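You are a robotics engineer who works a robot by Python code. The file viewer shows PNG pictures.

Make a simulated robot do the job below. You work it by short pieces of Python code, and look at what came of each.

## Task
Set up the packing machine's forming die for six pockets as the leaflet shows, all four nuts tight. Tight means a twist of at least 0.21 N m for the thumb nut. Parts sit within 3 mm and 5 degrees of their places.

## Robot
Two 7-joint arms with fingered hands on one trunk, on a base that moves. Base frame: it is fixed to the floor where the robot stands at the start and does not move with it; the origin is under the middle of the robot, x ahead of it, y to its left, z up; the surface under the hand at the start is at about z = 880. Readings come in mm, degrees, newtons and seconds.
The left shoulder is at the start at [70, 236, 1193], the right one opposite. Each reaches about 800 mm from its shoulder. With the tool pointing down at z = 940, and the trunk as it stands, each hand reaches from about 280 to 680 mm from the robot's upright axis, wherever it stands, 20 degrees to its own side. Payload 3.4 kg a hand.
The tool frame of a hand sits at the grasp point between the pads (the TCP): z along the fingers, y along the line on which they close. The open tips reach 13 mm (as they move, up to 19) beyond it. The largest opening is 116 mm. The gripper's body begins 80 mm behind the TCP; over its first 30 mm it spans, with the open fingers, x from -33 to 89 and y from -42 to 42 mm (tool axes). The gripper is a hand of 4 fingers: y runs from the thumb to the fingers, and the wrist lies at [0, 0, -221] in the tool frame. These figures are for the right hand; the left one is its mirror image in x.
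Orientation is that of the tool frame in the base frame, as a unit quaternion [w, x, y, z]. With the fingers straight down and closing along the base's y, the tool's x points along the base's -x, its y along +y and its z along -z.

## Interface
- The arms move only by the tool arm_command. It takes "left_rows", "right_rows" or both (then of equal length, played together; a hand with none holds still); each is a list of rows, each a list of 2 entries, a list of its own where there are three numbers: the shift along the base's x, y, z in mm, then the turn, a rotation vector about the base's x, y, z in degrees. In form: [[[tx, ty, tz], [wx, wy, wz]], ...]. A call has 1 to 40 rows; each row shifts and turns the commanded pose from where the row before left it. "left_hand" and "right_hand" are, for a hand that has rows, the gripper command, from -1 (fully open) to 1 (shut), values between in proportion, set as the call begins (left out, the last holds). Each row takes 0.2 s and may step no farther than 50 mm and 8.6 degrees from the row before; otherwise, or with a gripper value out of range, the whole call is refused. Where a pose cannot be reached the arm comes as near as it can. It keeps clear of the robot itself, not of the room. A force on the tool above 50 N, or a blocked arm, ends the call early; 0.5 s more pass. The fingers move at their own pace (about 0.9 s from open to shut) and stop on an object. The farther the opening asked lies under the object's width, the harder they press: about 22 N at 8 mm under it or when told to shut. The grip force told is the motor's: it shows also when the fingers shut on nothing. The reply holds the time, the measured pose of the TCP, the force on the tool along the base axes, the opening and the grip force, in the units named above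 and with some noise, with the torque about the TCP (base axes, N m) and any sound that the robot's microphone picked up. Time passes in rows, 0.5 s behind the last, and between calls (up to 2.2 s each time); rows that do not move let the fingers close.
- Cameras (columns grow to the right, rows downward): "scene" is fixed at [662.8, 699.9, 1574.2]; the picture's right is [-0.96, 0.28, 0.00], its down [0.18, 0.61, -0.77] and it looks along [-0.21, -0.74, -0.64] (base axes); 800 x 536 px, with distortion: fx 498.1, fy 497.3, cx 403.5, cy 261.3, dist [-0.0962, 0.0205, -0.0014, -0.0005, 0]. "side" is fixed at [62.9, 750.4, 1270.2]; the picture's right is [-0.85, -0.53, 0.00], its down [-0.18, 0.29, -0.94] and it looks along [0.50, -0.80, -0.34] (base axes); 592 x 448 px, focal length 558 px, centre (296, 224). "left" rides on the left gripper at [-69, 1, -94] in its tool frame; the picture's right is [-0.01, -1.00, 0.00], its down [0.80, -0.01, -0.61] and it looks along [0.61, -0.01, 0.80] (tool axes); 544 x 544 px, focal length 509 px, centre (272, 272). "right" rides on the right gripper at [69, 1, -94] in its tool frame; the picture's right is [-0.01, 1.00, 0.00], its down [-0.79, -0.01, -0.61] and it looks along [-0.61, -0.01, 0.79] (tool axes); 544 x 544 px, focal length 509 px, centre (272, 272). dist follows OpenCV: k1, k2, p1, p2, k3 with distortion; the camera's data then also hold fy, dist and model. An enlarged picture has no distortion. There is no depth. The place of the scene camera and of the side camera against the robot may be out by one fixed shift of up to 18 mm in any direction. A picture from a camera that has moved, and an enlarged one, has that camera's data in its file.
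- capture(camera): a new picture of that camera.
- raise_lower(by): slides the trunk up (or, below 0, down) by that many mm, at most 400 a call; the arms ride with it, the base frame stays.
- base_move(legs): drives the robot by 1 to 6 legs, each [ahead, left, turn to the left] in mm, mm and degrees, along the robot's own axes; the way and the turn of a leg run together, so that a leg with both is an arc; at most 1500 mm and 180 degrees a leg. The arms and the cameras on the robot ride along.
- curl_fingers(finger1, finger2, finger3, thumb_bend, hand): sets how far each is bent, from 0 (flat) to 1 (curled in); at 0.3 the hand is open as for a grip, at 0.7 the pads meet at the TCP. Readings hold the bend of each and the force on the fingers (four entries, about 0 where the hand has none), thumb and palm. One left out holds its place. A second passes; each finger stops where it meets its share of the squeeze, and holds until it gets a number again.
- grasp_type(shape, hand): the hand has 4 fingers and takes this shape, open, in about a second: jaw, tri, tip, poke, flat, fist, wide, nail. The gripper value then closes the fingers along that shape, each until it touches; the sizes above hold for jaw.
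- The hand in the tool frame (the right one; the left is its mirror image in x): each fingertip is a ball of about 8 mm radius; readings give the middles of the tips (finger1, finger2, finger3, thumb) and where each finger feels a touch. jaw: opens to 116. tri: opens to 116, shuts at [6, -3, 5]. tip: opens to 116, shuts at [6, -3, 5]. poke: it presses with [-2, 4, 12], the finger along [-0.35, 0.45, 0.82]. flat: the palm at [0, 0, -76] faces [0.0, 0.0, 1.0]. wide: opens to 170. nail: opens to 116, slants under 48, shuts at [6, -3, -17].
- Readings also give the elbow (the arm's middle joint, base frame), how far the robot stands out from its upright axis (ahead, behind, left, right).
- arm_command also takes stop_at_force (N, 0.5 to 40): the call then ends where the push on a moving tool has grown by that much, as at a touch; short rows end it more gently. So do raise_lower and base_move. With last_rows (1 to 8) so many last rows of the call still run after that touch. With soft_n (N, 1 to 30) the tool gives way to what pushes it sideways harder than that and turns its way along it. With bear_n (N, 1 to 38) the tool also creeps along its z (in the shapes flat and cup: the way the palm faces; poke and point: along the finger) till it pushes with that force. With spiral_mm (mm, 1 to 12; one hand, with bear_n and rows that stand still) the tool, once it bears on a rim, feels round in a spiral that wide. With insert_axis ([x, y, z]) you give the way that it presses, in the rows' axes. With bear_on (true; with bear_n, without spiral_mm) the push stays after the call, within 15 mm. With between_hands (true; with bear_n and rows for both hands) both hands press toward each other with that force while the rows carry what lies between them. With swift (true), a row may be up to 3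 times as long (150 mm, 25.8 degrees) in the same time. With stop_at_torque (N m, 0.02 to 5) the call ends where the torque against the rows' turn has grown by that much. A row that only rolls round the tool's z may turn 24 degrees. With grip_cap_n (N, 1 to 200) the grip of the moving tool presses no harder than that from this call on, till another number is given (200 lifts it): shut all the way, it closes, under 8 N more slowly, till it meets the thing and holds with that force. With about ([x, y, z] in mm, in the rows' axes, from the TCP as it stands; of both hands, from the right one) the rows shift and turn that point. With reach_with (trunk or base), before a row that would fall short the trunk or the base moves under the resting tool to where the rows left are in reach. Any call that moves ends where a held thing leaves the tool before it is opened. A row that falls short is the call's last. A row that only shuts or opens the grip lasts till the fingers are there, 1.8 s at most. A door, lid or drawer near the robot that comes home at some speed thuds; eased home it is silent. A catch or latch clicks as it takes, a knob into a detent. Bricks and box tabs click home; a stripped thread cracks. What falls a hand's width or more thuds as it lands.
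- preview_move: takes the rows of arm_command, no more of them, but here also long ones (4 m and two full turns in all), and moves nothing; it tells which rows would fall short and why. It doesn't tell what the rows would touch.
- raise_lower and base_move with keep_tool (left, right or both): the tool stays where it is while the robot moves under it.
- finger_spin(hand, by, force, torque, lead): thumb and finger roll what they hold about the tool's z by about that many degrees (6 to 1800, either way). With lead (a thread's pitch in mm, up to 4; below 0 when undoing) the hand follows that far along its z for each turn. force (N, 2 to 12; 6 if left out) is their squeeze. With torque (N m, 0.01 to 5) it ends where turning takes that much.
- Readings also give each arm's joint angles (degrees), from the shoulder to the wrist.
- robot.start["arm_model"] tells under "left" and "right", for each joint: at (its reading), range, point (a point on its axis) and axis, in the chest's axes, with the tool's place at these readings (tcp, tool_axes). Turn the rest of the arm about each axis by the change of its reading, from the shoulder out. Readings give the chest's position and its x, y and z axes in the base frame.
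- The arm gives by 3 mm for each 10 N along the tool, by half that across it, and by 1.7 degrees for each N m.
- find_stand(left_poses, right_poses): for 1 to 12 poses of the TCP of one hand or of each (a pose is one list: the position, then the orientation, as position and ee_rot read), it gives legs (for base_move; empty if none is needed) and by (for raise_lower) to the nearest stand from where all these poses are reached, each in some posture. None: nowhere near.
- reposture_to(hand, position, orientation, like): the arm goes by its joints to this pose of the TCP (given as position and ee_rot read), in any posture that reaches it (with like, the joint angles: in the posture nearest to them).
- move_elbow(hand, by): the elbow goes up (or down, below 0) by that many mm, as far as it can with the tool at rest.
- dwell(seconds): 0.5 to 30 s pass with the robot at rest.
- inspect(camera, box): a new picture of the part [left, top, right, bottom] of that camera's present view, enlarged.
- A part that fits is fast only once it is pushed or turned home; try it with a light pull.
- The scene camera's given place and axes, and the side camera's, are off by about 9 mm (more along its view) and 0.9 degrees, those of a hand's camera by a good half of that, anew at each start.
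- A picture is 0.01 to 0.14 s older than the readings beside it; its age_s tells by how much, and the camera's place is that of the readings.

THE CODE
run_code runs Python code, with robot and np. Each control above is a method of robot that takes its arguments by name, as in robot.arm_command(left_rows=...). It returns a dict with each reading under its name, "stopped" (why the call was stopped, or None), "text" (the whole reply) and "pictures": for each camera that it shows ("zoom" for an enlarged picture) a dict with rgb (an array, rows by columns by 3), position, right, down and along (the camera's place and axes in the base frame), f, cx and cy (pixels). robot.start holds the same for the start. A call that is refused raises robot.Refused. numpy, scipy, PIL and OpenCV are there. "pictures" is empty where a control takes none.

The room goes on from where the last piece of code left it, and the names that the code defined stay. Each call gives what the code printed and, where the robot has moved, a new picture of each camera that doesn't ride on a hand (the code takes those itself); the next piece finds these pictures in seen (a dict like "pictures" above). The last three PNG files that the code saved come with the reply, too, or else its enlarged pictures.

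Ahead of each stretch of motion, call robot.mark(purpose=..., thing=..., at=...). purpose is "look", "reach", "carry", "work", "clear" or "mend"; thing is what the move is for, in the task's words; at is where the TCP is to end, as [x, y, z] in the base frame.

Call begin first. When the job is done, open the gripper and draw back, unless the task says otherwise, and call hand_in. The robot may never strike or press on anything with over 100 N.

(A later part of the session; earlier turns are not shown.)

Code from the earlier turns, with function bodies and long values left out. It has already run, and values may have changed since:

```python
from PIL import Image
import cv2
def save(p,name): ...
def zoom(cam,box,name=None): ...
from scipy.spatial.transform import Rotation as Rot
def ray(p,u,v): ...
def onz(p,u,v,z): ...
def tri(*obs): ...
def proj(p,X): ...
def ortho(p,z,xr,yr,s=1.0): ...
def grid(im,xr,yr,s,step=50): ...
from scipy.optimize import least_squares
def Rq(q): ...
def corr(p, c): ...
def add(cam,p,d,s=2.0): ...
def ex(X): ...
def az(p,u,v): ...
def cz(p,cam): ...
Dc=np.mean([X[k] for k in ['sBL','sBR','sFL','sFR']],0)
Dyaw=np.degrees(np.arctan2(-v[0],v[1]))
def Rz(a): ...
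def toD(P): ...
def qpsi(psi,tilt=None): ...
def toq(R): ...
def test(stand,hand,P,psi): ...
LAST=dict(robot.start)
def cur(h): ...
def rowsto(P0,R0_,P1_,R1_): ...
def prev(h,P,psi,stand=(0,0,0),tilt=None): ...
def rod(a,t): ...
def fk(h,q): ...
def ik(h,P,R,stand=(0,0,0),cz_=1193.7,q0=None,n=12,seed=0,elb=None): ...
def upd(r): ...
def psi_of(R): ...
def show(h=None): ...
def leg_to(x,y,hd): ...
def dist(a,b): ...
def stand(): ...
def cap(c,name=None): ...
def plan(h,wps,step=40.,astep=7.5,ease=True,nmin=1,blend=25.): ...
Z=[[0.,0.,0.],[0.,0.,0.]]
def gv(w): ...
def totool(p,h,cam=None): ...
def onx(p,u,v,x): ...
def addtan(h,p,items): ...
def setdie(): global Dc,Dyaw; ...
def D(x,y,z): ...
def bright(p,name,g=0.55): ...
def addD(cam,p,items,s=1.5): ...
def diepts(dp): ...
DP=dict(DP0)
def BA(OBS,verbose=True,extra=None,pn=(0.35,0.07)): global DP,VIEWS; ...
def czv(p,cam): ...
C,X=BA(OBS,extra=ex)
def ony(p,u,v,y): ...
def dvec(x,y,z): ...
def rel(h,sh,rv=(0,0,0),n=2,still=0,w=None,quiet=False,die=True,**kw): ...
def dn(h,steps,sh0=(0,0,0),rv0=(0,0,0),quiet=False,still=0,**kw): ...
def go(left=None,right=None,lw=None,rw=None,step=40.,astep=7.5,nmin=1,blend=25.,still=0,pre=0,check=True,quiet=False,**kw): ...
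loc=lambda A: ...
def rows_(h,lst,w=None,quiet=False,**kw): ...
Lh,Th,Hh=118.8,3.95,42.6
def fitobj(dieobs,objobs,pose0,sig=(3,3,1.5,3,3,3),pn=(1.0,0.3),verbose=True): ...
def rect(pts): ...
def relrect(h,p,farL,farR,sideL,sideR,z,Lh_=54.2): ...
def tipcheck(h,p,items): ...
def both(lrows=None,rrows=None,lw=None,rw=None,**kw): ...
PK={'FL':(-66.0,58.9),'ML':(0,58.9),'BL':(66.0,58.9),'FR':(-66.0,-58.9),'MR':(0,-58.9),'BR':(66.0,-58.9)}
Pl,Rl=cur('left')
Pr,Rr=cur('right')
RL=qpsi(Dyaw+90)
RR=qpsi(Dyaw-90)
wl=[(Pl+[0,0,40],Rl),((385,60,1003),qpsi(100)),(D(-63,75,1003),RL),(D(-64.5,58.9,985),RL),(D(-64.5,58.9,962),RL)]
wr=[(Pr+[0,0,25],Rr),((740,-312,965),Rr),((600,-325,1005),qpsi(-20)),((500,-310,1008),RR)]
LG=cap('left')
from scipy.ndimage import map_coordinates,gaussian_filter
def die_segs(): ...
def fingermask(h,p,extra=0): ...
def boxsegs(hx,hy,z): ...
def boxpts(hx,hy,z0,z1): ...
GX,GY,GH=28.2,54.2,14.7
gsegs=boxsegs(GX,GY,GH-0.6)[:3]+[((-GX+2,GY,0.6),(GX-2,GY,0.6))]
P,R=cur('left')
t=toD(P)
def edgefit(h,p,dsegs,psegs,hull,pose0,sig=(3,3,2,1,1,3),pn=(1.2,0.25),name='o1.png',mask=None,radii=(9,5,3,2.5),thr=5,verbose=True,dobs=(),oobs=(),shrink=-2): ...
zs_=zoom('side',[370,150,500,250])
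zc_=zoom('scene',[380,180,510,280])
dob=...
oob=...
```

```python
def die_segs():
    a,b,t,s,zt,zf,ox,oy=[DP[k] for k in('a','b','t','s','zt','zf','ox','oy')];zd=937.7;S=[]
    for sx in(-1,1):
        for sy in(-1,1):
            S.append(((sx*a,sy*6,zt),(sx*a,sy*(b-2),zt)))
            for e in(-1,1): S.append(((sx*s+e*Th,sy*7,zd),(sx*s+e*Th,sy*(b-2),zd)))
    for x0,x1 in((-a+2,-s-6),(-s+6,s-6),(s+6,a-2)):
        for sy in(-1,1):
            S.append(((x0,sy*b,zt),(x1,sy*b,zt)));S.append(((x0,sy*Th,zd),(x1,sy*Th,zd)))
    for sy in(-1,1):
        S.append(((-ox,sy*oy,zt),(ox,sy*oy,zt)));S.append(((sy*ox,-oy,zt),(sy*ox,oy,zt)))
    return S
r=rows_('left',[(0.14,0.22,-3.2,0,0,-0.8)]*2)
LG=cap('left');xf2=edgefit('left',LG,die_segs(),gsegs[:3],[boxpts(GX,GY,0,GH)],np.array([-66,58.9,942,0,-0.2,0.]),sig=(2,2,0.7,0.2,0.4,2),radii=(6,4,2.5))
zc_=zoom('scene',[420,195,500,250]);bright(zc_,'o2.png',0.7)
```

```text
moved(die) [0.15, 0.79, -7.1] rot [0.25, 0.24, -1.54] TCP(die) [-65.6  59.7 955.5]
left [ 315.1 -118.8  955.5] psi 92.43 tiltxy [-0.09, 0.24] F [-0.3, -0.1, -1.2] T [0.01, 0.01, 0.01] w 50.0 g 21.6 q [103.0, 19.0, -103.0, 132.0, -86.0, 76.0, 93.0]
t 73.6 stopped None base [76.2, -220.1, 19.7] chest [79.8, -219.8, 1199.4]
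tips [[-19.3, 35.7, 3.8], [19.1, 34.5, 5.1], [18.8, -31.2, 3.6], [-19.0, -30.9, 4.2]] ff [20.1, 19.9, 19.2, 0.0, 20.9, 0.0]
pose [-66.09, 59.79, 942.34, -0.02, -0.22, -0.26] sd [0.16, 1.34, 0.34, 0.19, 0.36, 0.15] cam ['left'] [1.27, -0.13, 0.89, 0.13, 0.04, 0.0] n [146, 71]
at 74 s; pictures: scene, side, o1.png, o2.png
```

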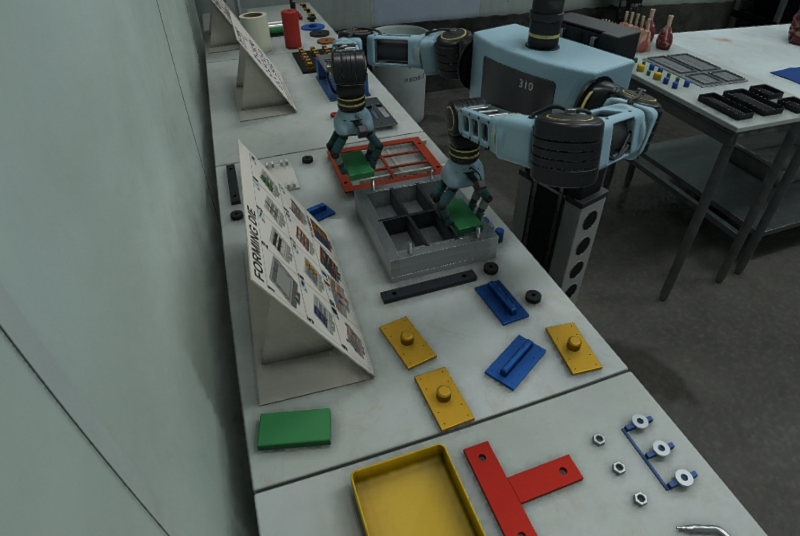

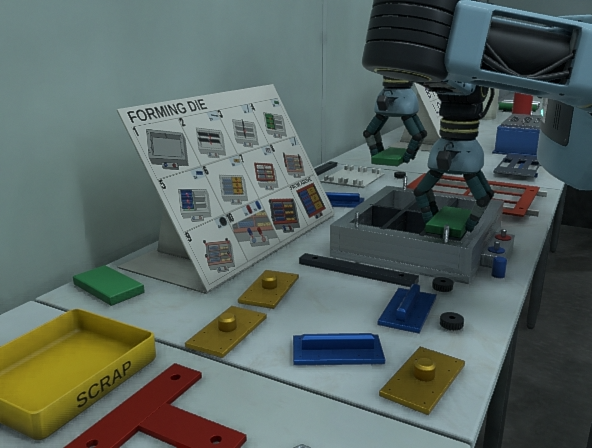

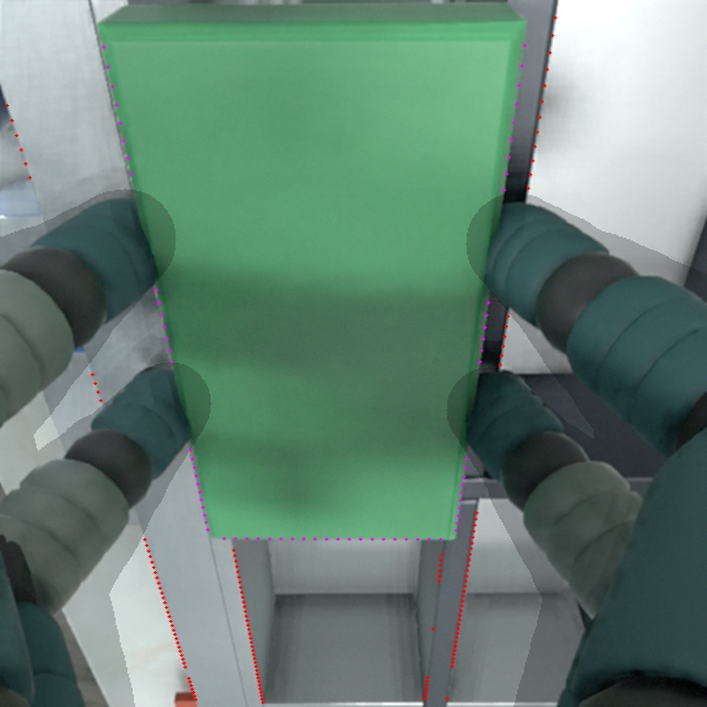

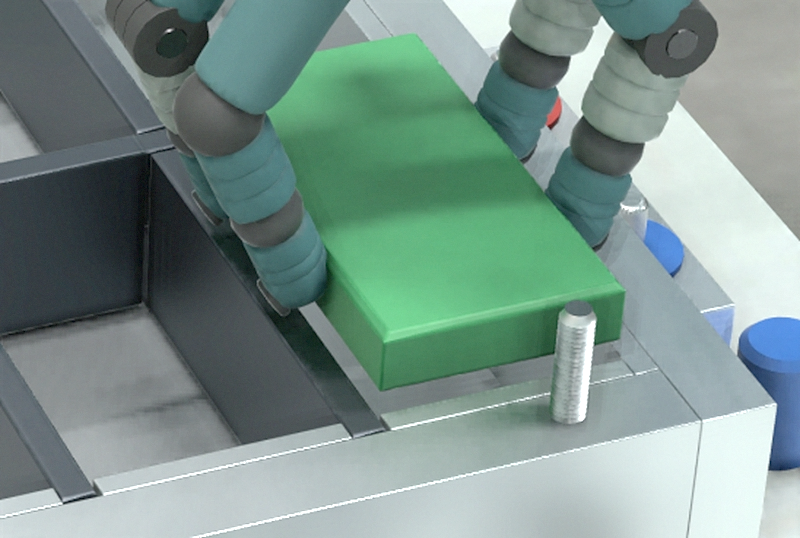

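```python
GH=14.3;gsegs=boxsegs(GX,GY,GH-0.6)[:3]
dob=[('scene',zc_,(579,308),'-sx,sy,zs'),('scene',zc_,(776,404),'-ox,oy'),('scene',zc_,(381,414),'-s-w/2,b'),('scene',zc_,(389,431),'-s-w/2,b+t'),('scene',zc_,(353,438),'-s+w/2,b+t'),('scene',zc_,(633,373),'-a,b+t'),('scene',zc_,(101,495),'s-w/2,b+t'),('scene',zc_,(150,154),(-29.1,Th,937.7)),
  ('left',LG,(372,384),(-29,-Th,937.7),(29,-Th,937.7)),('left',LG,(372,368),(-29,Th,937.7),(29,Th,937.7)),('left',LG,(260,457),'-a,-b,zf','a,-b,zf'),('left',LG,(410,288),(-29,Th,895.1),(29,Th,895.1))]
oob=[('scene',zc_,(382,391),(GX,GY,0)),('scene',zc_,(622,338),(-GX,GY,0)),('scene',zc_,(385,338),(GX,GY,GH)),('scene',zc_,(625,289),(-GX,GY,GH)),('scene',zc_,(416,33),(-GX,-GY,GH)),('left',LG,(76,18),(-GX,GY,GH-0.6)),('left',LG,(405,15),(GX,GY,GH-0.6))]
xf2=edgefit('left',LG,die_segs(),gsegs,[boxpts(GX,GY,0,GH)],np.array([-66,58.9,942,0,-0.2,0.]),sig=(2,2,0.7,0.2,0.4,2),radii=(4,2.5),dobs=dob,oobs=oob,name=None)
dx,dy=-66-xf2[0],58.9-xf2[1]
if abs(dx)<1 and abs(dy)<1:
    r=dn('left',[0.5,1.5,1.5,1.2,1,1,1,1],sh0=(dx,dy,0),rv0=(0,0,-xf2[5]),stop_at_force=3)
    LG=cap('left');bright(zoom('scene',[420,195,500,250]),'o2.png',0.7);print(LAST['left_finger forces'])
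```

```text
pose [-66.19, 58.68, 942.86, 0.03, -0.24, -0.06] sd [0.16, 0.37, 0.33, 0.16, 0.34, 0.12] cam ['left', 'scene'] [1.01, 0.81, 1.18, 0.17, 0.11, -0.01, -0.0, 0.06, 0.28, 0.0, -0.02, 0.04] n [137, 70]
man [[-0.5, 1.0], [-0.3, -0.4], [-0.3, -0.4], [0.9, -1.0], [-0.2, -0.3], [0.2, 0.0], [1.2, -0.3], [0.4, 0.1], [0.1], [0.2], [2.4], [-1.8], [-0.3, 1.4], [-1.2, 1.4], [0.2, 1.1], [0.1, -0.3], [0.1, -0.7], [-0.6, -0.5], [0.6, 0.9]]
moved(die) [1.7, -0.0, -2.8] rot [0.0, 0.0, 0.0] TCP(die) [-63.9  59.7 952.7]
left [ 316.8 -118.7  952.7] psi 92.43 tiltxy [-0.09, 0.24] F [-0.4, 0.1, -1.5] T [-0.01, -0.02, -0.01] w 50.0 g 21.5 q [102.0, 19.0, -103.0, 131.0, -87.0, 76.0, 93.0]
t 75.4 stopped stopped in row 7 (left hand): the force on the tool changed by as much as was asked; the commanded pose now lies on the row's line, as far along as the tool got base [76.2, -220.1, 19.7] chest [79.8, -219.8, 1199.3]
["stopped in row 7 (left hand): the force on the tool changed by as much as was asked; the commanded pose now lies on the row's line, as far along as the tool got"]
[20.2, 21.0, 19.9, 0.0, 21.1, 0.0]
at 75 s; pictures: scene, side, o2.png
```

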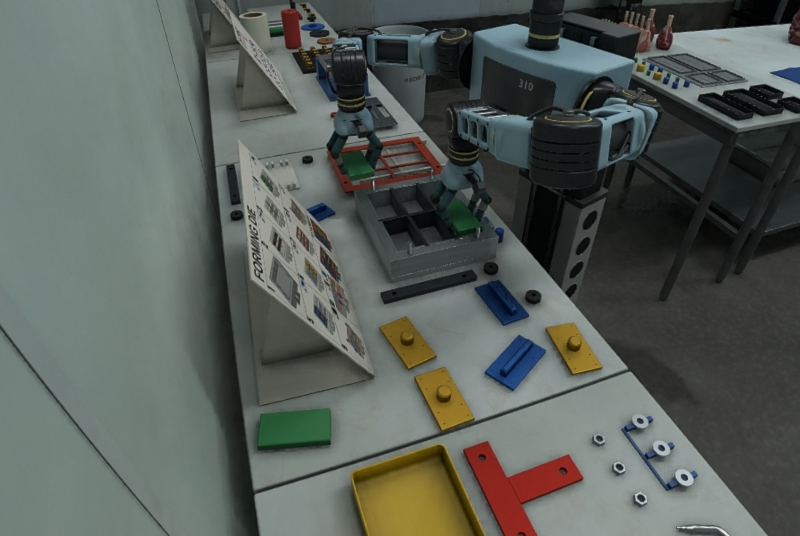

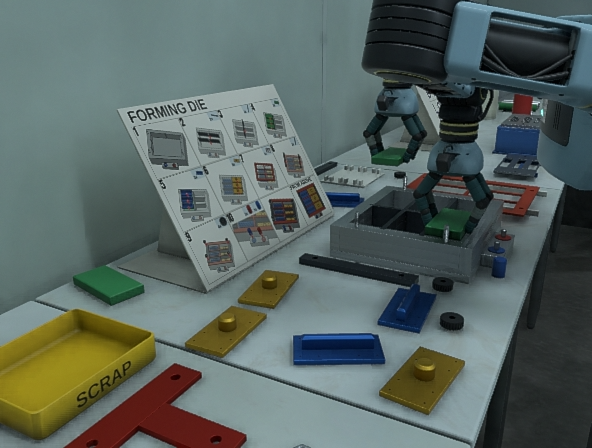

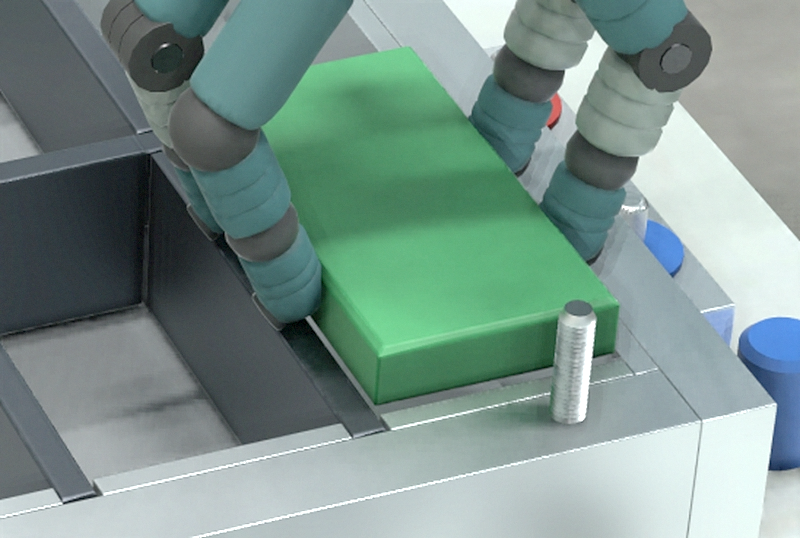

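```python
zc_=zoom('scene',[420,195,500,250])
dob=[o[:1]+(zc_,)+o[2:] for o in dob if o[0]=='scene']
oob=[('scene',zc_,(376,405),(GX,GY,0)),('scene',zc_,(616,352),(-GX,GY,0)),('scene',zc_,(379,352),(GX,GY,GH)),('scene',zc_,(620,303),(-GX,GY,GH)),('scene',zc_,(411,46),(-GX,-GY,GH)),('left',LG,(76,18),(-GX,GY,GH-0.6)),('left',LG,(405,15),(GX,GY,GH-0.6))]
xf2=edgefit('left',LG,die_segs(),gsegs,[boxpts(GX,GY,0,GH)],np.array([-65,58.9,939,0,-0.2,0.]),sig=(2,2,1.5,0.2,0.4,2),radii=(6,4,2.5),dobs=dob,oobs=oob)
bright(zoom('side',[405,190,485,250]),'o2.png',0.7)
```

```text
pose [-65.42, 58.0, 938.96, 0.07, -0.28, 0.03] sd [0.15, 0.53, 0.29, 0.16, 0.34, 0.11] cam ['left', 'scene'] [0.94, 0.7, 1.15, 0.27, 0.1, 0.07, 0.05, 0.04, 0.32, 0.0, -0.02, 0.01] n [145, 72]
man [[-0.4, 1.1], [-0.3, -0.4], [-0.3, -0.3], [0.9, -0.9], [-0.2, -0.2], [0.2, 0.1], [1.2, -0.3], [0.4, 0.1], [-0.0, 1.1], [-1.1, 1.2], [0.5, 0.9], [-0.3, -0.5], [-0.2, -0.5], [-0.9, -0.1], [0.7, 0.3]]
at 75 s; pictures: o1.png, o2.png
```

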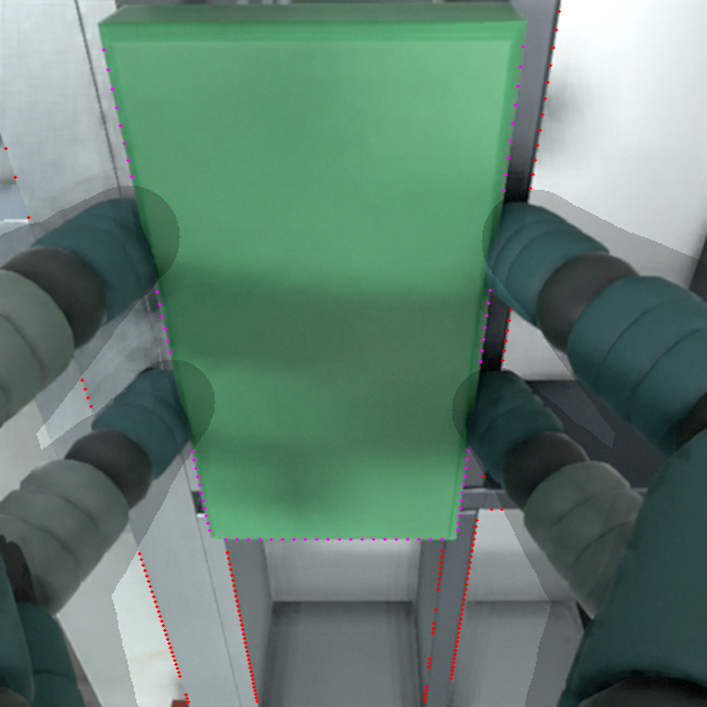

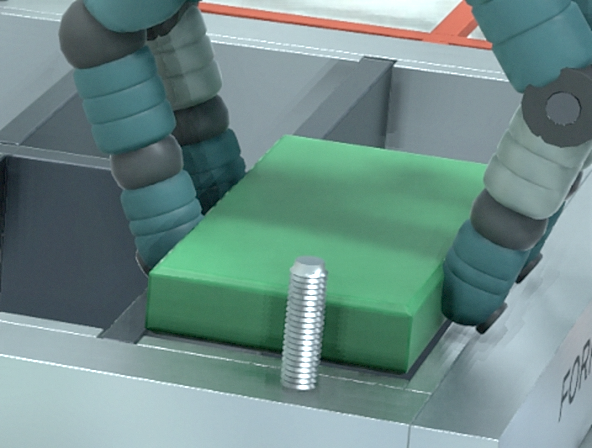

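```python
r=rows_('left',[(-0.4,0.6,0),(0,0,-0.4),(0,0,0)],grip_cap_n=3)
LG=cap('left');zc_=zoom('scene',[420,195,500,250]);bright(zc_,'o2.png',0.7)
xf2=edgefit('left',LG,die_segs(),gsegs,[boxpts(GX,GY,0,GH)],np.array([-65.8,58.7,938.6,0,-0.2,0.]),sig=(2,2,1.5,0.5,0.5,2),radii=(6,4,2.5))
bright(zoom('side',[405,190,485,250]),'o3.png',0.7)
```

```text
moved(die) [-1.41, 1.49, -0.7] rot [0.0, 0.0, 0.0] TCP(die) [-65.3  61.2 952. ]
left [ 315.3 -117.3  952. ] psi 92.43 tiltxy [-0.09, 0.24] F [-0.3, -0.2, -1.3] T [-0.02, 0.04, -0.02] w 52.0 g 3.5 q [102.0, 19.0, -104.0, 132.0, -87.0, 76.0, 93.0]
t 76.5 stopped None base [76.2, -220.1, 19.7] chest [79.8, -219.8, 1199.4]
tips [[-19.3, 35.7, 3.8], [19.1, 35.6, 3.7], [18.5, -34.3, 5.1], [-18.4, -33.2, 5.1]] ff [3.9, 5.2, 4.0, 0.0, 4.2, 0.0]
pose [-65.38, 58.51, 938.15, -0.31, -0.03, -0.04] sd [0.15, 0.86, 0.37, 0.4, 0.49, 0.15] cam ['left'] [-0.12, 0.69, 1.05, 0.26, 0.04, 0.0] n [142, 75]
at 76 s; pictures: scene, side, o2.png, o1.png, o3.png
```

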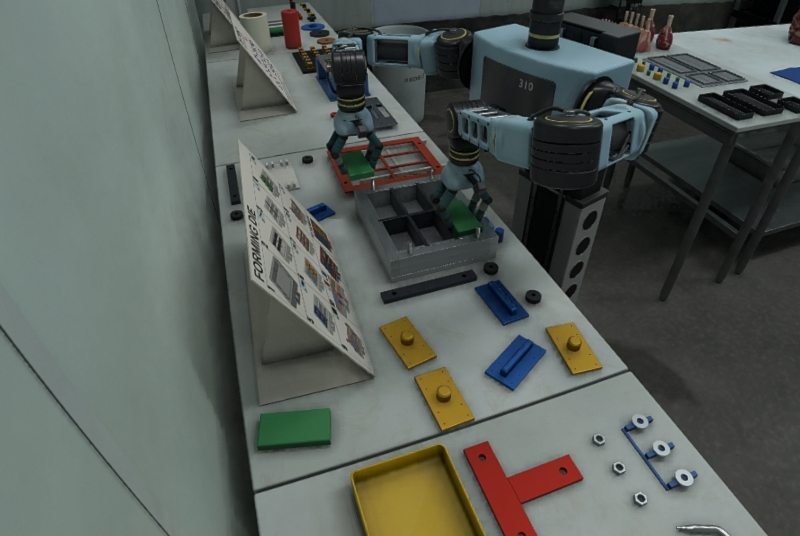

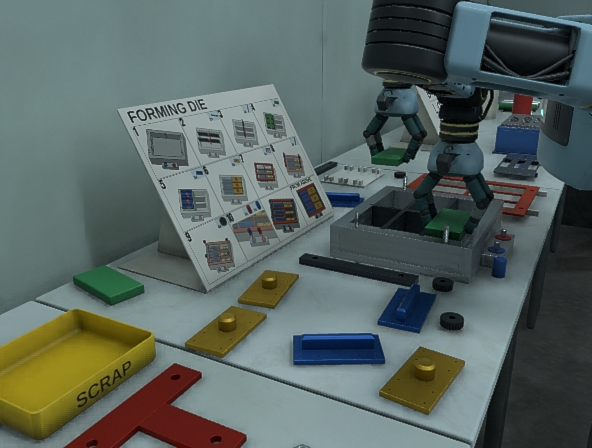

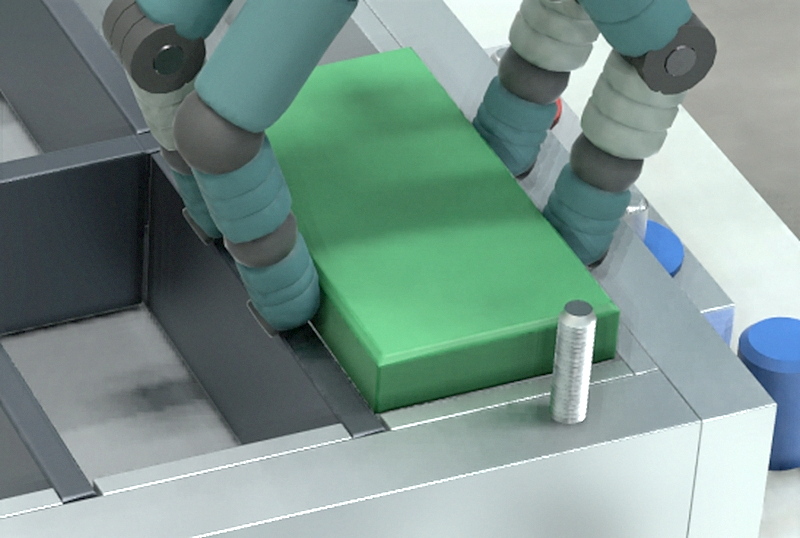

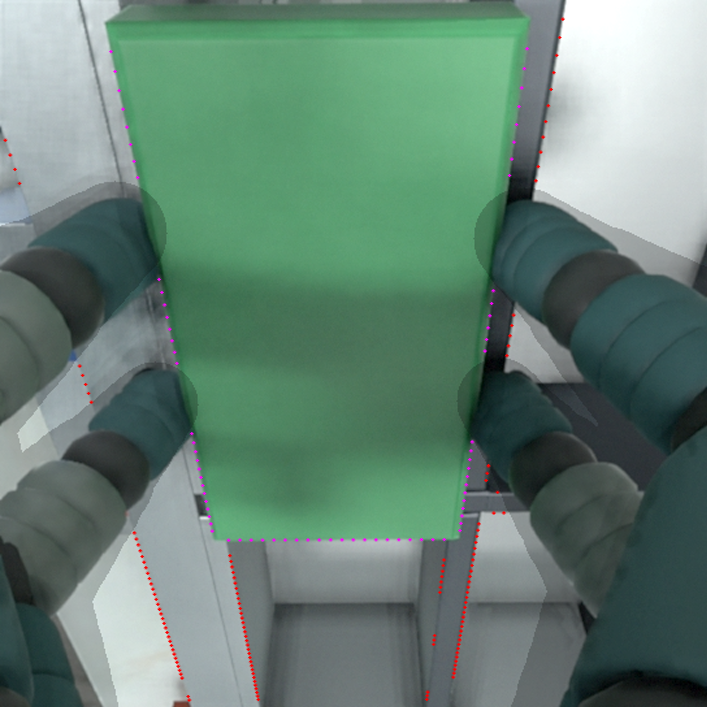

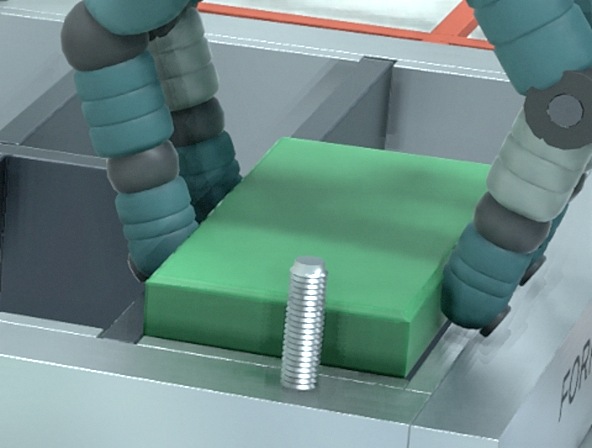

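```python
r=rows_('left',[(-0.8,0,0),(0,0,-0.8),(0,0,-0.7),(0,0,0),(0,0,0)])
LG=cap('left');zc_=zoom('scene',[420,195,500,250]);bright(zc_,'o2.png',0.7)
xf2=edgefit('left',LG,die_segs(),gsegs,[boxpts(GX,GY,0,GH)],np.array([-65.8,58.7,937.6,0,-0.2,0.]),sig=(2,2,1.5,0.5,0.5,2),radii=(6,4,2.5),name=None)
```

```text
moved(die) [-0.7, -1.56, -1.3] rot [-0.07, 0.25, -0.08] TCP(die) [-66.   59.6 950.7]
left [ 314.7 -118.9  950.7] psi 92.35 tiltxy [-0.33, 0.16] F [1.9, -0.2, 3.9] T [0.0, 0.19, -0.01] w 52.5 g 3.5 q [102.0, 19.0, -104.0, 132.0, -87.0, 76.0, 93.0]
t 77.6 stopped None base [76.2, -220.1, 19.7] chest [79.8, -219.9, 1199.5]
tips [[-18.8, 36.7, 5.0], [19.1, 35.6, 3.7], [19.0, -33.8, 4.9], [-18.9, -33.8, 5.1]] ff [5.7, 5.1, 2.8, 0.0, 2.8, 0.1]
pose [-66.35, 58.72, 937.97, -0.44, -0.13, -0.16] sd [0.15, 1.12, 0.35, 0.43, 0.44, 0.15] cam ['left'] [-0.63, 0.44, 0.95, 0.17, -0.03, -0.04] n [144, 76]
at 78 s; pictures: scene, side, o2.png
```

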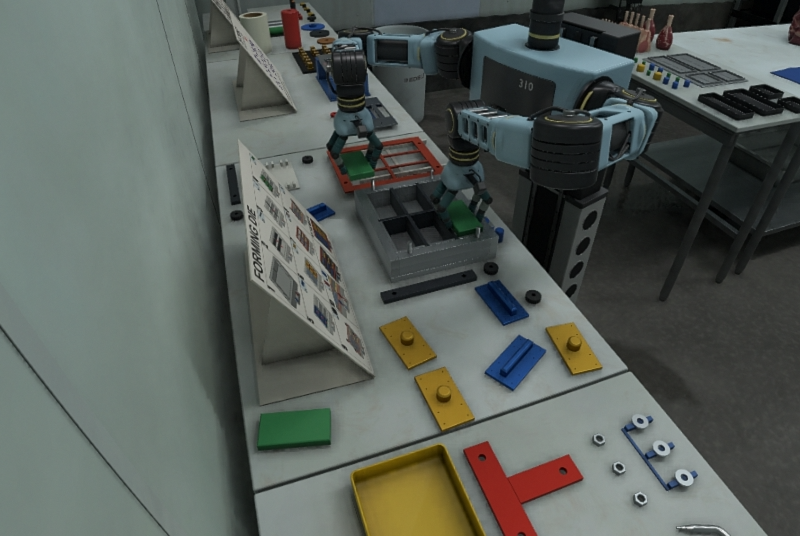

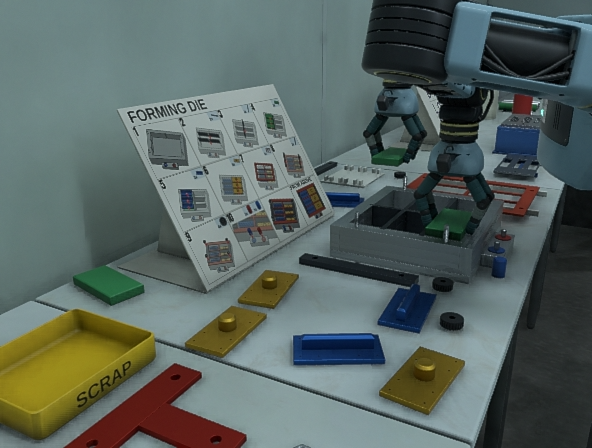

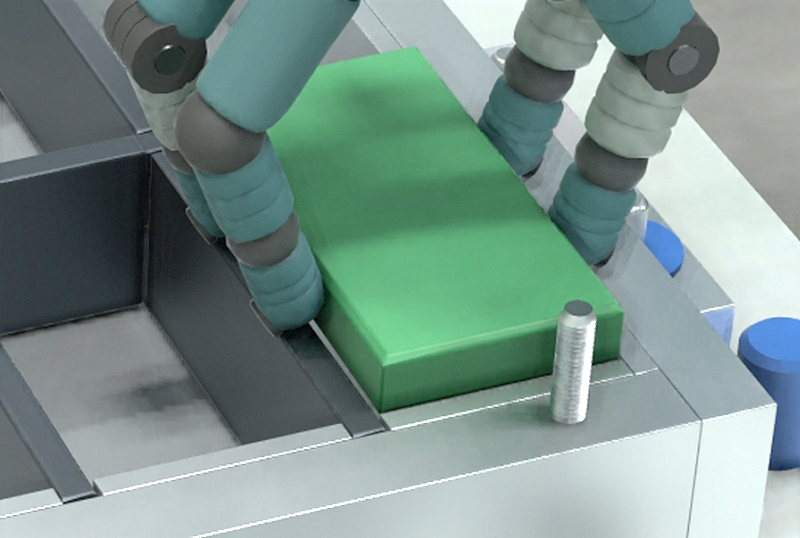

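```python
r=rows_('left',[(0,0,0.9)],quiet=True);show('left')
robot.mark(purpose='clear',thing='first green filler',at=list(map(float,D(-66,58.9,990))))
r=rows_('left',[(0,0,0)],w=70)
LG=cap('left');bright(LG,'o1.png',0.7);bright(zoom('scene',[420,195,500,250]),'o2.png',0.7)
```

```text
left [ 314.7 -118.9  950.7] psi 92.35 tiltxy [-0.33, 0.16] F [1.3, -0.3, 3.9] T [0.02, 0.23, -0.06] w 52.5 g 2.8 q [102.0, 19.0, -104.0, 132.0, -87.0, 76.0, 93.0]
t 77.9 stopped None base [76.2, -220.1, 19.7] chest [79.8, -219.9, 1199.4]
moved(die) [-0.32, -0.28, -0.2] rot [0.08, 0.08, 0.08] TCP(die) [-66.3  59.3 950.5]
left [ 314.4 -119.2  950.5] psi 92.43 tiltxy [-0.41, 0.23] F [0.7, -0.9, -0.3] T [-0.01, 0.0, -0.02] w 70.7 g 0.1 q [102.0, 19.0, -104.0, 131.0, -87.0, 76.0, 93.0]
t 79.5 stopped None base [76.2, -220.1, 19.7] chest [79.7, -219.8, 1199.4]
tips [[-18.5, 43.5, 5.3], [18.7, 44.0, 4.8], [19.6, -43.4, 5.4], [-18.9, -43.4, 5.2]] ff [0.0, 0.1, 0.1, 0.0, 0.0, 0.0]
at 80 s; pictures: scene, side, o1.png, o2.png
```

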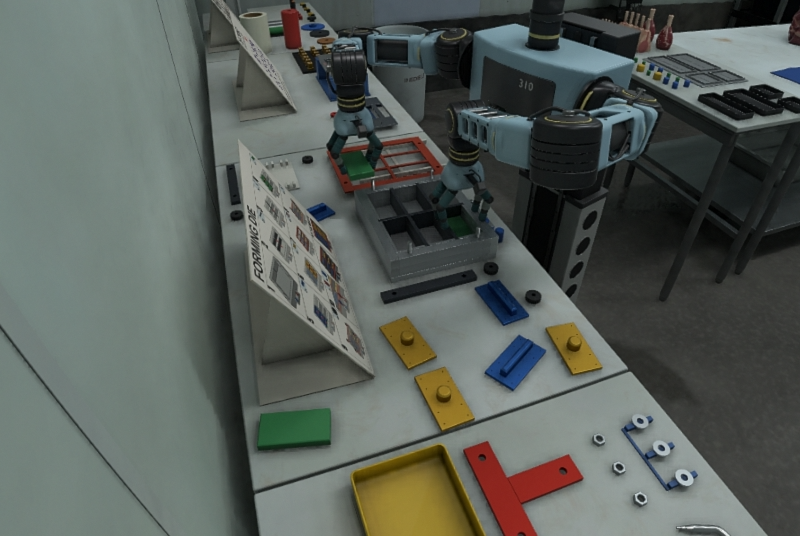

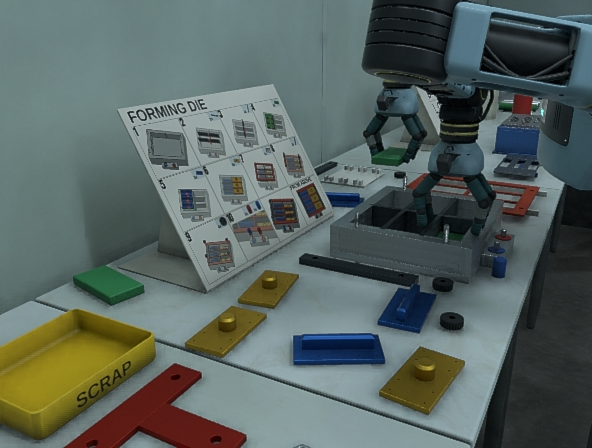

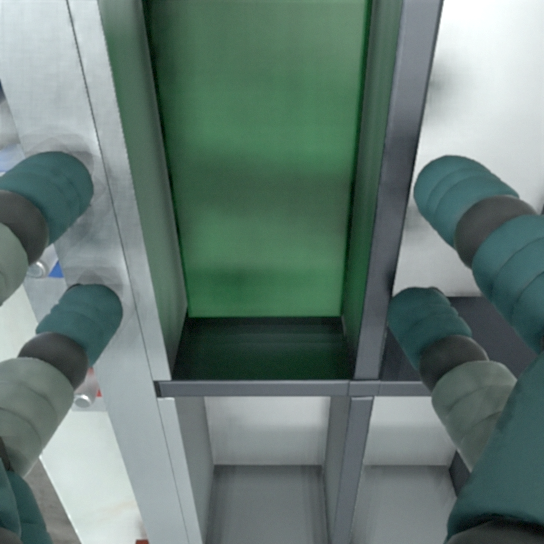

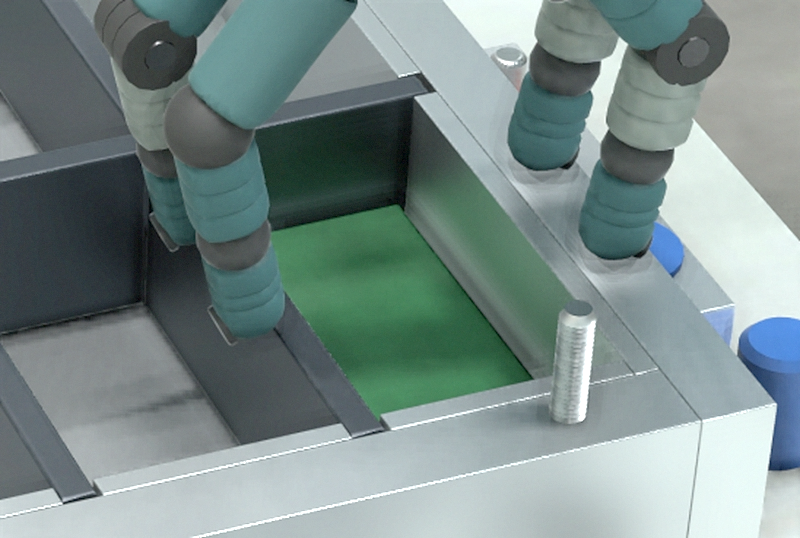

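```python
print('green1 top z',ony(cz(LG,'left'),265,317,4.4),'cross edge',toD(onz(cz(LG,'left'),265,380,937.7)))
def go(left=None,right=None,lw=None,rw=None,step=40.,astep=7.5,nmin=1,blend=25.,still=0,pre=0,delay=None,check=True,quiet=False,**kw):
    a={};delay=delay or {}
    T={h:w for h,w in (('left',left),('right',right)) if w is not None}
    rows={h:plan(h,w,step,astep,nmin=nmin,blend=blend) for h,w in T.items()}
    n=max(len(v)+delay.get(h,0) for h,v in rows.items())
    for h in rows:
        dl=delay.get(h,0)
        if len(rows[h])+dl<n and not delay: rows[h]=plan(h,T[h],step,astep,nmin=n-dl,blend=blend)
        a[h+'_rows']=[Z]*(pre+dl)+rows[h]+[Z]*(still+n-dl-len(rows[h]))
    if check:
        pr=robot.preview_move(**a)
        if 'fall short' in pr['text']: print('PREVIEW',pr['text']);raise RuntimeError('short')
    if lw is not None: a['left_hand']=gv(lw)
    if rw is not None: a['right_hand']=gv(rw)
    r=upd(robot.arm_command(**a,**kw))
    if not quiet:
        for h in T: show(h)
        extra=[l for l in r['text'].split('\n') if not l.startswith(('left_','right_','clock','trunk travel','robot x','stands out','chest','left joints','right joints'))]
        if extra: print(extra)
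    return r
Pl,Rl=cur('left');robot.mark(purpose='carry',thing='second green filler',at=list(map(float,D(0,58.9,951))))
wl=[(Pl+[0,0,50],Rl),((400,110,1030),qpsi(94))]
wr=[(D(8,40,1003),RR),(D(-0.7,58.9,985),RR),(D(-0.7,58.9,959),RR)]
r=go(left=wl,right=wr,delay={'right':3},step=40,blend=30,grip_cap_n=4)
print(toD(cur('right')[0]),LAST['right_fingertips'],LAST['right_finger forces'])
RG=cap('right');t=toD(cur('right')[0])
xf=edgefit('right',RG,die_segs(),boxsegs(GX,GY,GH-0.6)[:3],[boxpts(GX,GY,0,GH)],np.array([t[0]+0.7,t[1],t[2]-13.5,0,0,0.]))
zl_=zoom('left',[110,330,330,550]);bright(zl_,'o2.png',0.7);zc_=zoom('scene',[395,195,475,250]);bright(zc_,'o3.png',0.7)
```

```text
green1 top z [-64.9   4.4 908.1] cross edge [-64.4   3.8 937.7]
left [ 400.8  112.  1029.8] psi 93.81 tiltxy [0.66, -0.3] F [0.3, -0.8, 0.6] T [0.01, -0.05, 0.01] w 70.3 g 0.1 q [107.0, 57.0, -99.0, 118.0, -80.0, 90.0, 44.0]
t 83.2 stopped None base [76.2, -220.1, 19.7] chest [79.9, -216.8, 1199.1]
right [ 379.7 -114.3  959.3] psi -86.60 tiltxy [-0.24, -0.25] F [0.7, 0.1, -0.7] T [-0.05, 0.02, 0.0] w 52.6 g 4.1 q [80.0, 21.0, -85.0, 120.0, 83.0, -96.0, 114.0]
t 83.2 stopped None base [76.2, -220.1, 19.7] chest [79.9, -216.8, 1199.1]
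[ -0.8  60.2 959.3] [[18.9, 34.7, 4.3], [-18.4, 34.8, 4.5], [-18.1, -33.7, 4.0], [18.8, -34.3, 4.0]] [3.6, 3.5, 3.4, 0.0, 3.7, 0.0]
pose [-0.75, 61.51, 947.38, -0.39, 0.06, 0.03] sd [0.2, 0.77, 0.53, 0.37, 0.57, 0.14] cam ['right'] [-1.04, 0.41, -1.24, -0.04, 0.02, -0.3] n [201, 73]
Traceback (most recent call last):
  File "code68", line 30, in <module>
    zl_=zoom('left',[110,330,330,550]);bright(zl_,'o2.png',0.7);zc_=zoom('scene',[395,195,475,250]);bright(zc_,'o3.png',0.7)
  File "code2", line 3, in zoom
    r=robot.inspect(camera=cam,box=box); p=r['pictures']['zoom']
Refused: 550 is not a number from 0 to 544
at 83 s; pictures: scene, side, o1.png
```

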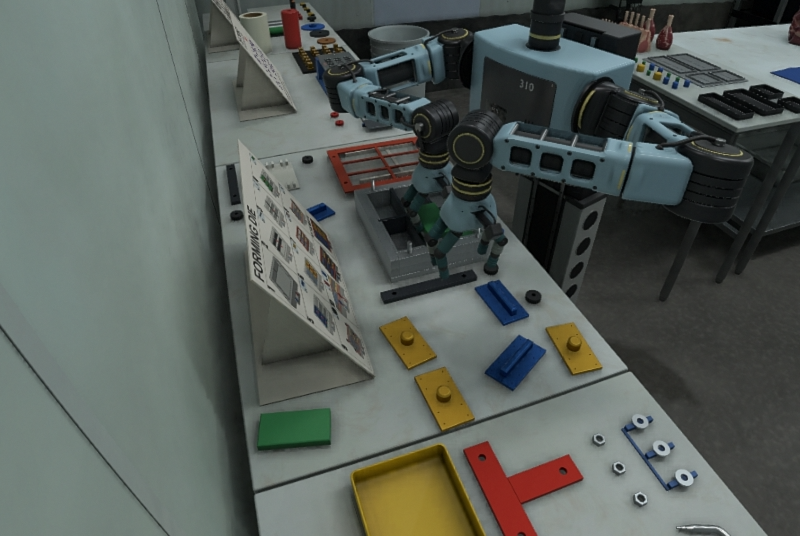

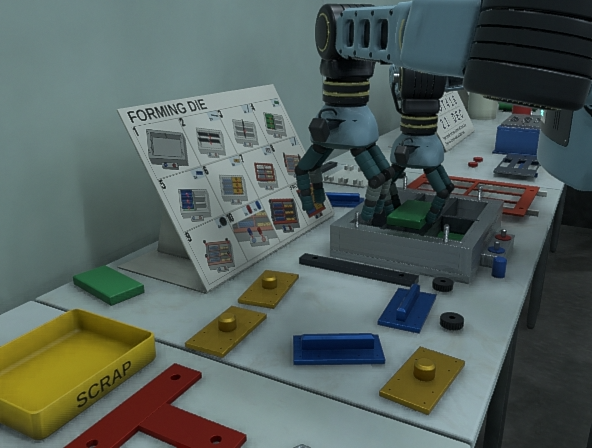

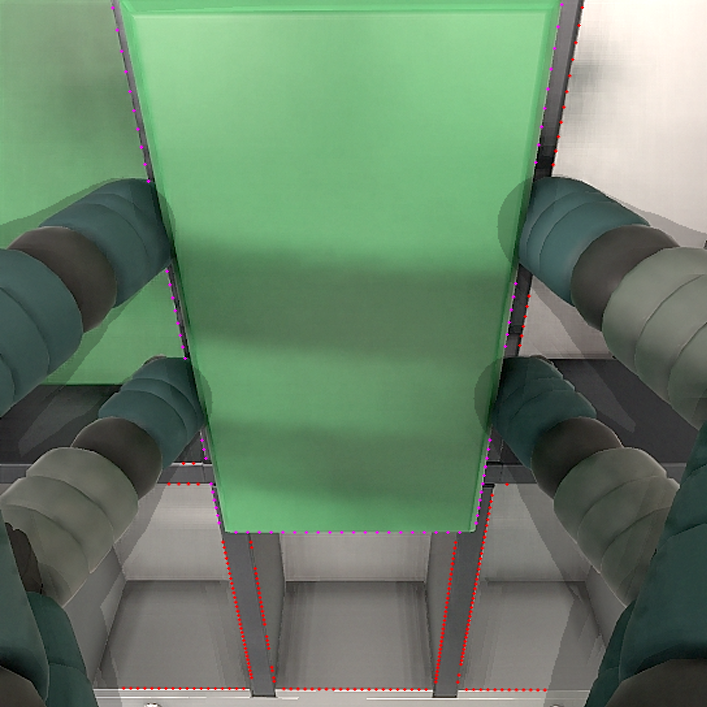

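```python
zl_=zoom('left',[110,340,290,520]);bright(zl_,'o2.png',0.7);zs_=zoom('side',[370,185,450,245]);bright(zs_,'o3.png',0.7)
```

```text
at 83 s; pictures: o2.png, o3.png
```

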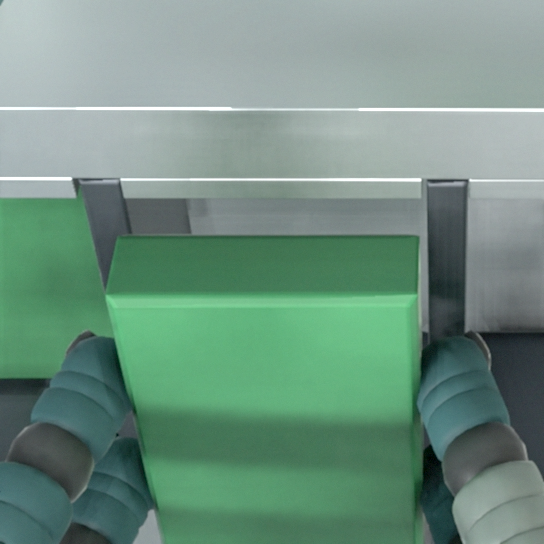

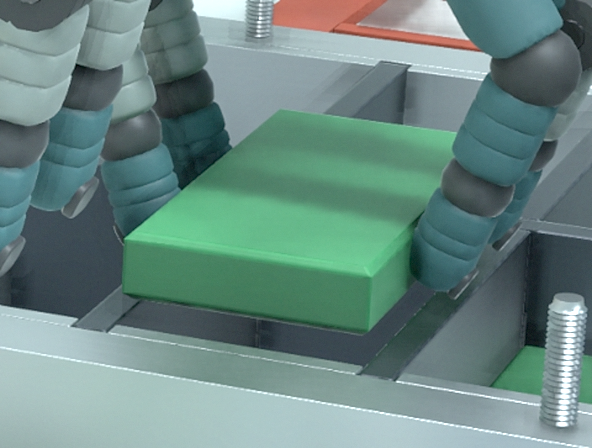

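```python
h6=GH-0.6
dob=[('left',zl_,(72,178),'-s-w/2,b+t'),('left',zl_,(121,179),'-s+w/2,b+t'),('left',zl_,(421,179),'s-w/2,b+t'),('left',zl_,(468,180),'s+w/2,b+t'),('left',zl_,(270,198),'-a,b','a,b'),('left',zl_,(100,108),'-a,oy','a,oy'),('left',zl_,(450,109),'-a,oy','a,oy'),
     ('side',zs_,(569,300),'-sx,sy,zs'),('side',zs_,(72,326),'s+w/2,b+t'),('side',zs_,(107,331),'s-w/2,b+t'),('side',zs_,(357,374),'-s+w/2,b+t'),('side',zs_,(396,380),'-s-w/2,b+t'),('side',zs_,(377,62),'s+w/2,-b-t'),('side',zs_,(410,64),'s-w/2,-b-t')]
oob=[('left',zl_,(117,237),(-GX,GY,0.3)),('left',zl_,(420,236),(GX,GY,0.3)),('left',zl_,(105,294),(-GX,GY,h6)),('left',zl_,(419,294),(GX,GY,h6)),('side',zs_,(123,293),(GX,GY,0.3)),('side',zs_,(368,333),(-GX,GY,0.3)),('side',zs_,(125,238),(GX,GY,h6)),('side',zs_,(280,110),(GX,-GY,GH))]
oh=lambda p:[('right',p,(173,409.3),(-GX,-GY,h6)),('right',p,(366,409),(GX,-GY,h6)),('right',p,(93,0),(-GX,-GY,h6),(-GX,GY,h6)),('right',p,(431.5,0),(GX,-GY,h6),(GX,GY,h6))]
xf=edgefit('right',RG,die_segs(),boxsegs(GX,GY,h6)[1:3],[boxpts(GX,GY,0,GH)],np.array([t[0]+0.7,t[1],t[2]-13.5,0,0,0.]),dobs=dob,oobs=oob+oh(RG),name=None,radii=(6,4,2.5))
```

```text
pose [-0.27, 58.59, 945.77, -0.01, 0.17, 0.03] sd [0.15, 0.48, 0.37, 0.19, 0.27, 0.15] cam ['right', 'left', 'side'] [-1.14, 1.07, -1.5, 0.11, 0.03, -0.32, -0.13, 0.84, 0.96, -0.01, 0.04, -0.03, -0.46, 0.53, -0.03, 0.01, 0.01, -0.02] n [201, 47]
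man [[0.3, 0.6], [-0.8, -0.4], [0.3, 0.4], [1.0, -0.6], [0.2], [0.1], [0.3], [-0.3, 0.1], [-0.6, 0.0], [0.7, 0.6], [-0.4, -0.1], [0.3, 0.2], [0.8, -1.1], [0.6, -0.1], [1.3, -4.7], [-2.9, -3.8], [0.1, 1.0], [-3.7, 0.3], [0.0, 0.5], [-0.3, -0.0], [0.3, -0.0], [-1.7, -0.4], [2.1, 0.2], [-1.4, 0.4], [-0.5], [2.5]]
at 83 s; pictures: none, as the robot has not moved
```

```python
r=dn('right',[2,2,1.5,1.2,1,1,1,0.8],sh0=(0.27,0.3,0),stop_at_force=2.5)
RG=cap('right');zl_=zoom('left',[110,340,290,520]);bright(zl_,'o2.png',0.7);zs_=zoom('side',[370,185,450,245]);bright(zs_,'o3.png',0.7)
xf=edgefit('right',RG,die_segs(),boxsegs(GX,GY,h6)[2:3],[boxpts(GX,GY,0,GH)],np.array([0,58.9,937.5,0,0.17,0.]),sig=(2,2,1,.2,.3,2),oobs=oh(RG),name=None,radii=(6,4,2.5))
```

```text
moved(die) [0.06, -0.61, -8.4] rot [0.0, 0.0, 0.0] TCP(die) [ -0.8  59.6 950.9]
right [ 379.8 -114.9  950.9] psi -86.60 tiltxy [-0.24, -0.25] F [1.0, 1.1, -1.3] T [0.01, -0.01, 0.02] w 52.6 g 4.4 q [79.0, 21.0, -86.0, 120.0, 82.0, -95.0, 114.0]
t 85.4 stopped stopped in row 8 (right hand): the force on the tool changed by as much as was asked; the commanded pose now lies on the row's line, as far along as the tool got base [76.2, -220.1, 19.7] chest [79.9, -216.7, 1199.1]
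["stopped in row 8 (right hand): the force on the tool changed by as much as was asked; the commanded pose now lies on the row's line, as far along as the tool got"]
pose [0.29, 58.84, 937.71, -0.4, 0.18, 0.07] sd [0.29, 1.16, 0.52, 0.55, 0.26, 0.27] cam ['right'] [-2.0, -0.32, -0.41, 0.1, 0.08, -0.31] n [182, 20]
man [[1.6, 0.2], [-1.5, 0.3], [-0.4], [0.4]]
at 85 s; pictures: scene, side, o2.png, o3.png
```

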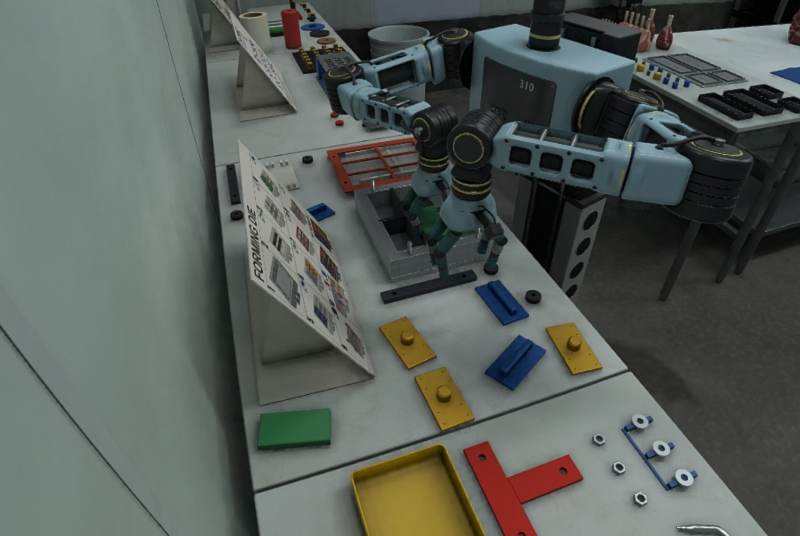

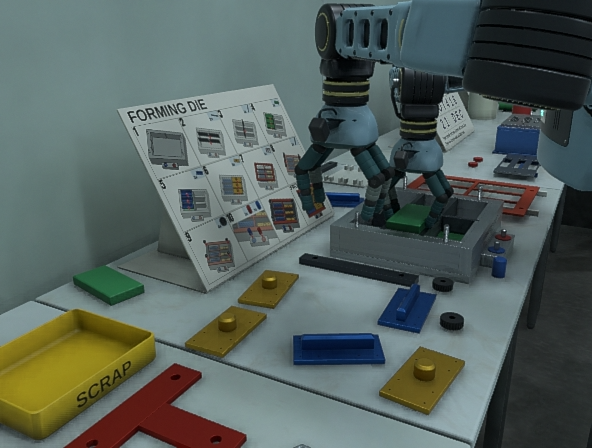

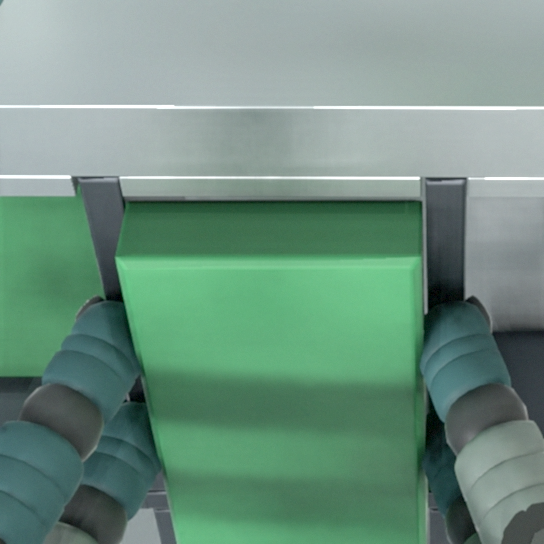

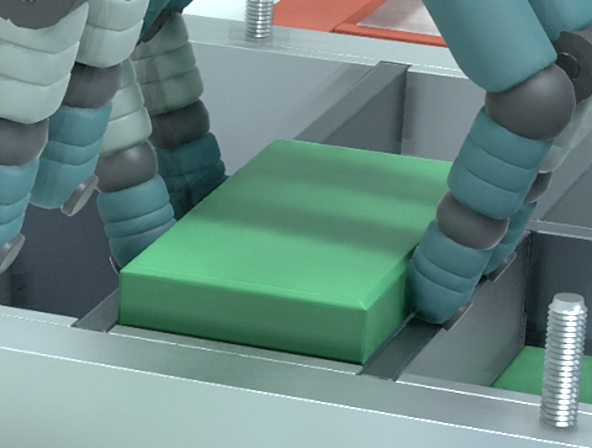

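```python
robot.mark(purpose='clear',thing='second green filler',at=list(map(float,D(0,58.9,990))))
r=rows_('right',[(0,0,0)],w=68)
RG=cap('right');bright(RG,'o1.png',0.7)
```

```text
moved(die) [0.0, 0.0, 0.3] rot [0.0, 0.0, 0.0] TCP(die) [ -0.8  59.6 951.2]
right [ 379.8 -114.9  951.2] psi -86.60 tiltxy [-0.24, -0.25] F [-0.2, 0.4, 0.5] T [-0.01, 0.01, 0.01] w 67.2 g 0.2 q [79.0, 21.0, -86.0, 120.0, 82.0, -95.0, 114.0]
t 86.3 stopped None base [76.2, -220.1, 19.7] chest [79.8, -216.7, 1199.1]
tips [[18.4, 42.3, 3.8], [-19.6, 41.7, 4.1], [-18.7, -41.6, 4.6], [19.1, -42.0, 5.6]] ff [0.1, 0.0, 0.1, 0.0, 0.0, 0.1]
at 86 s; pictures: scene, side, o1.png
```

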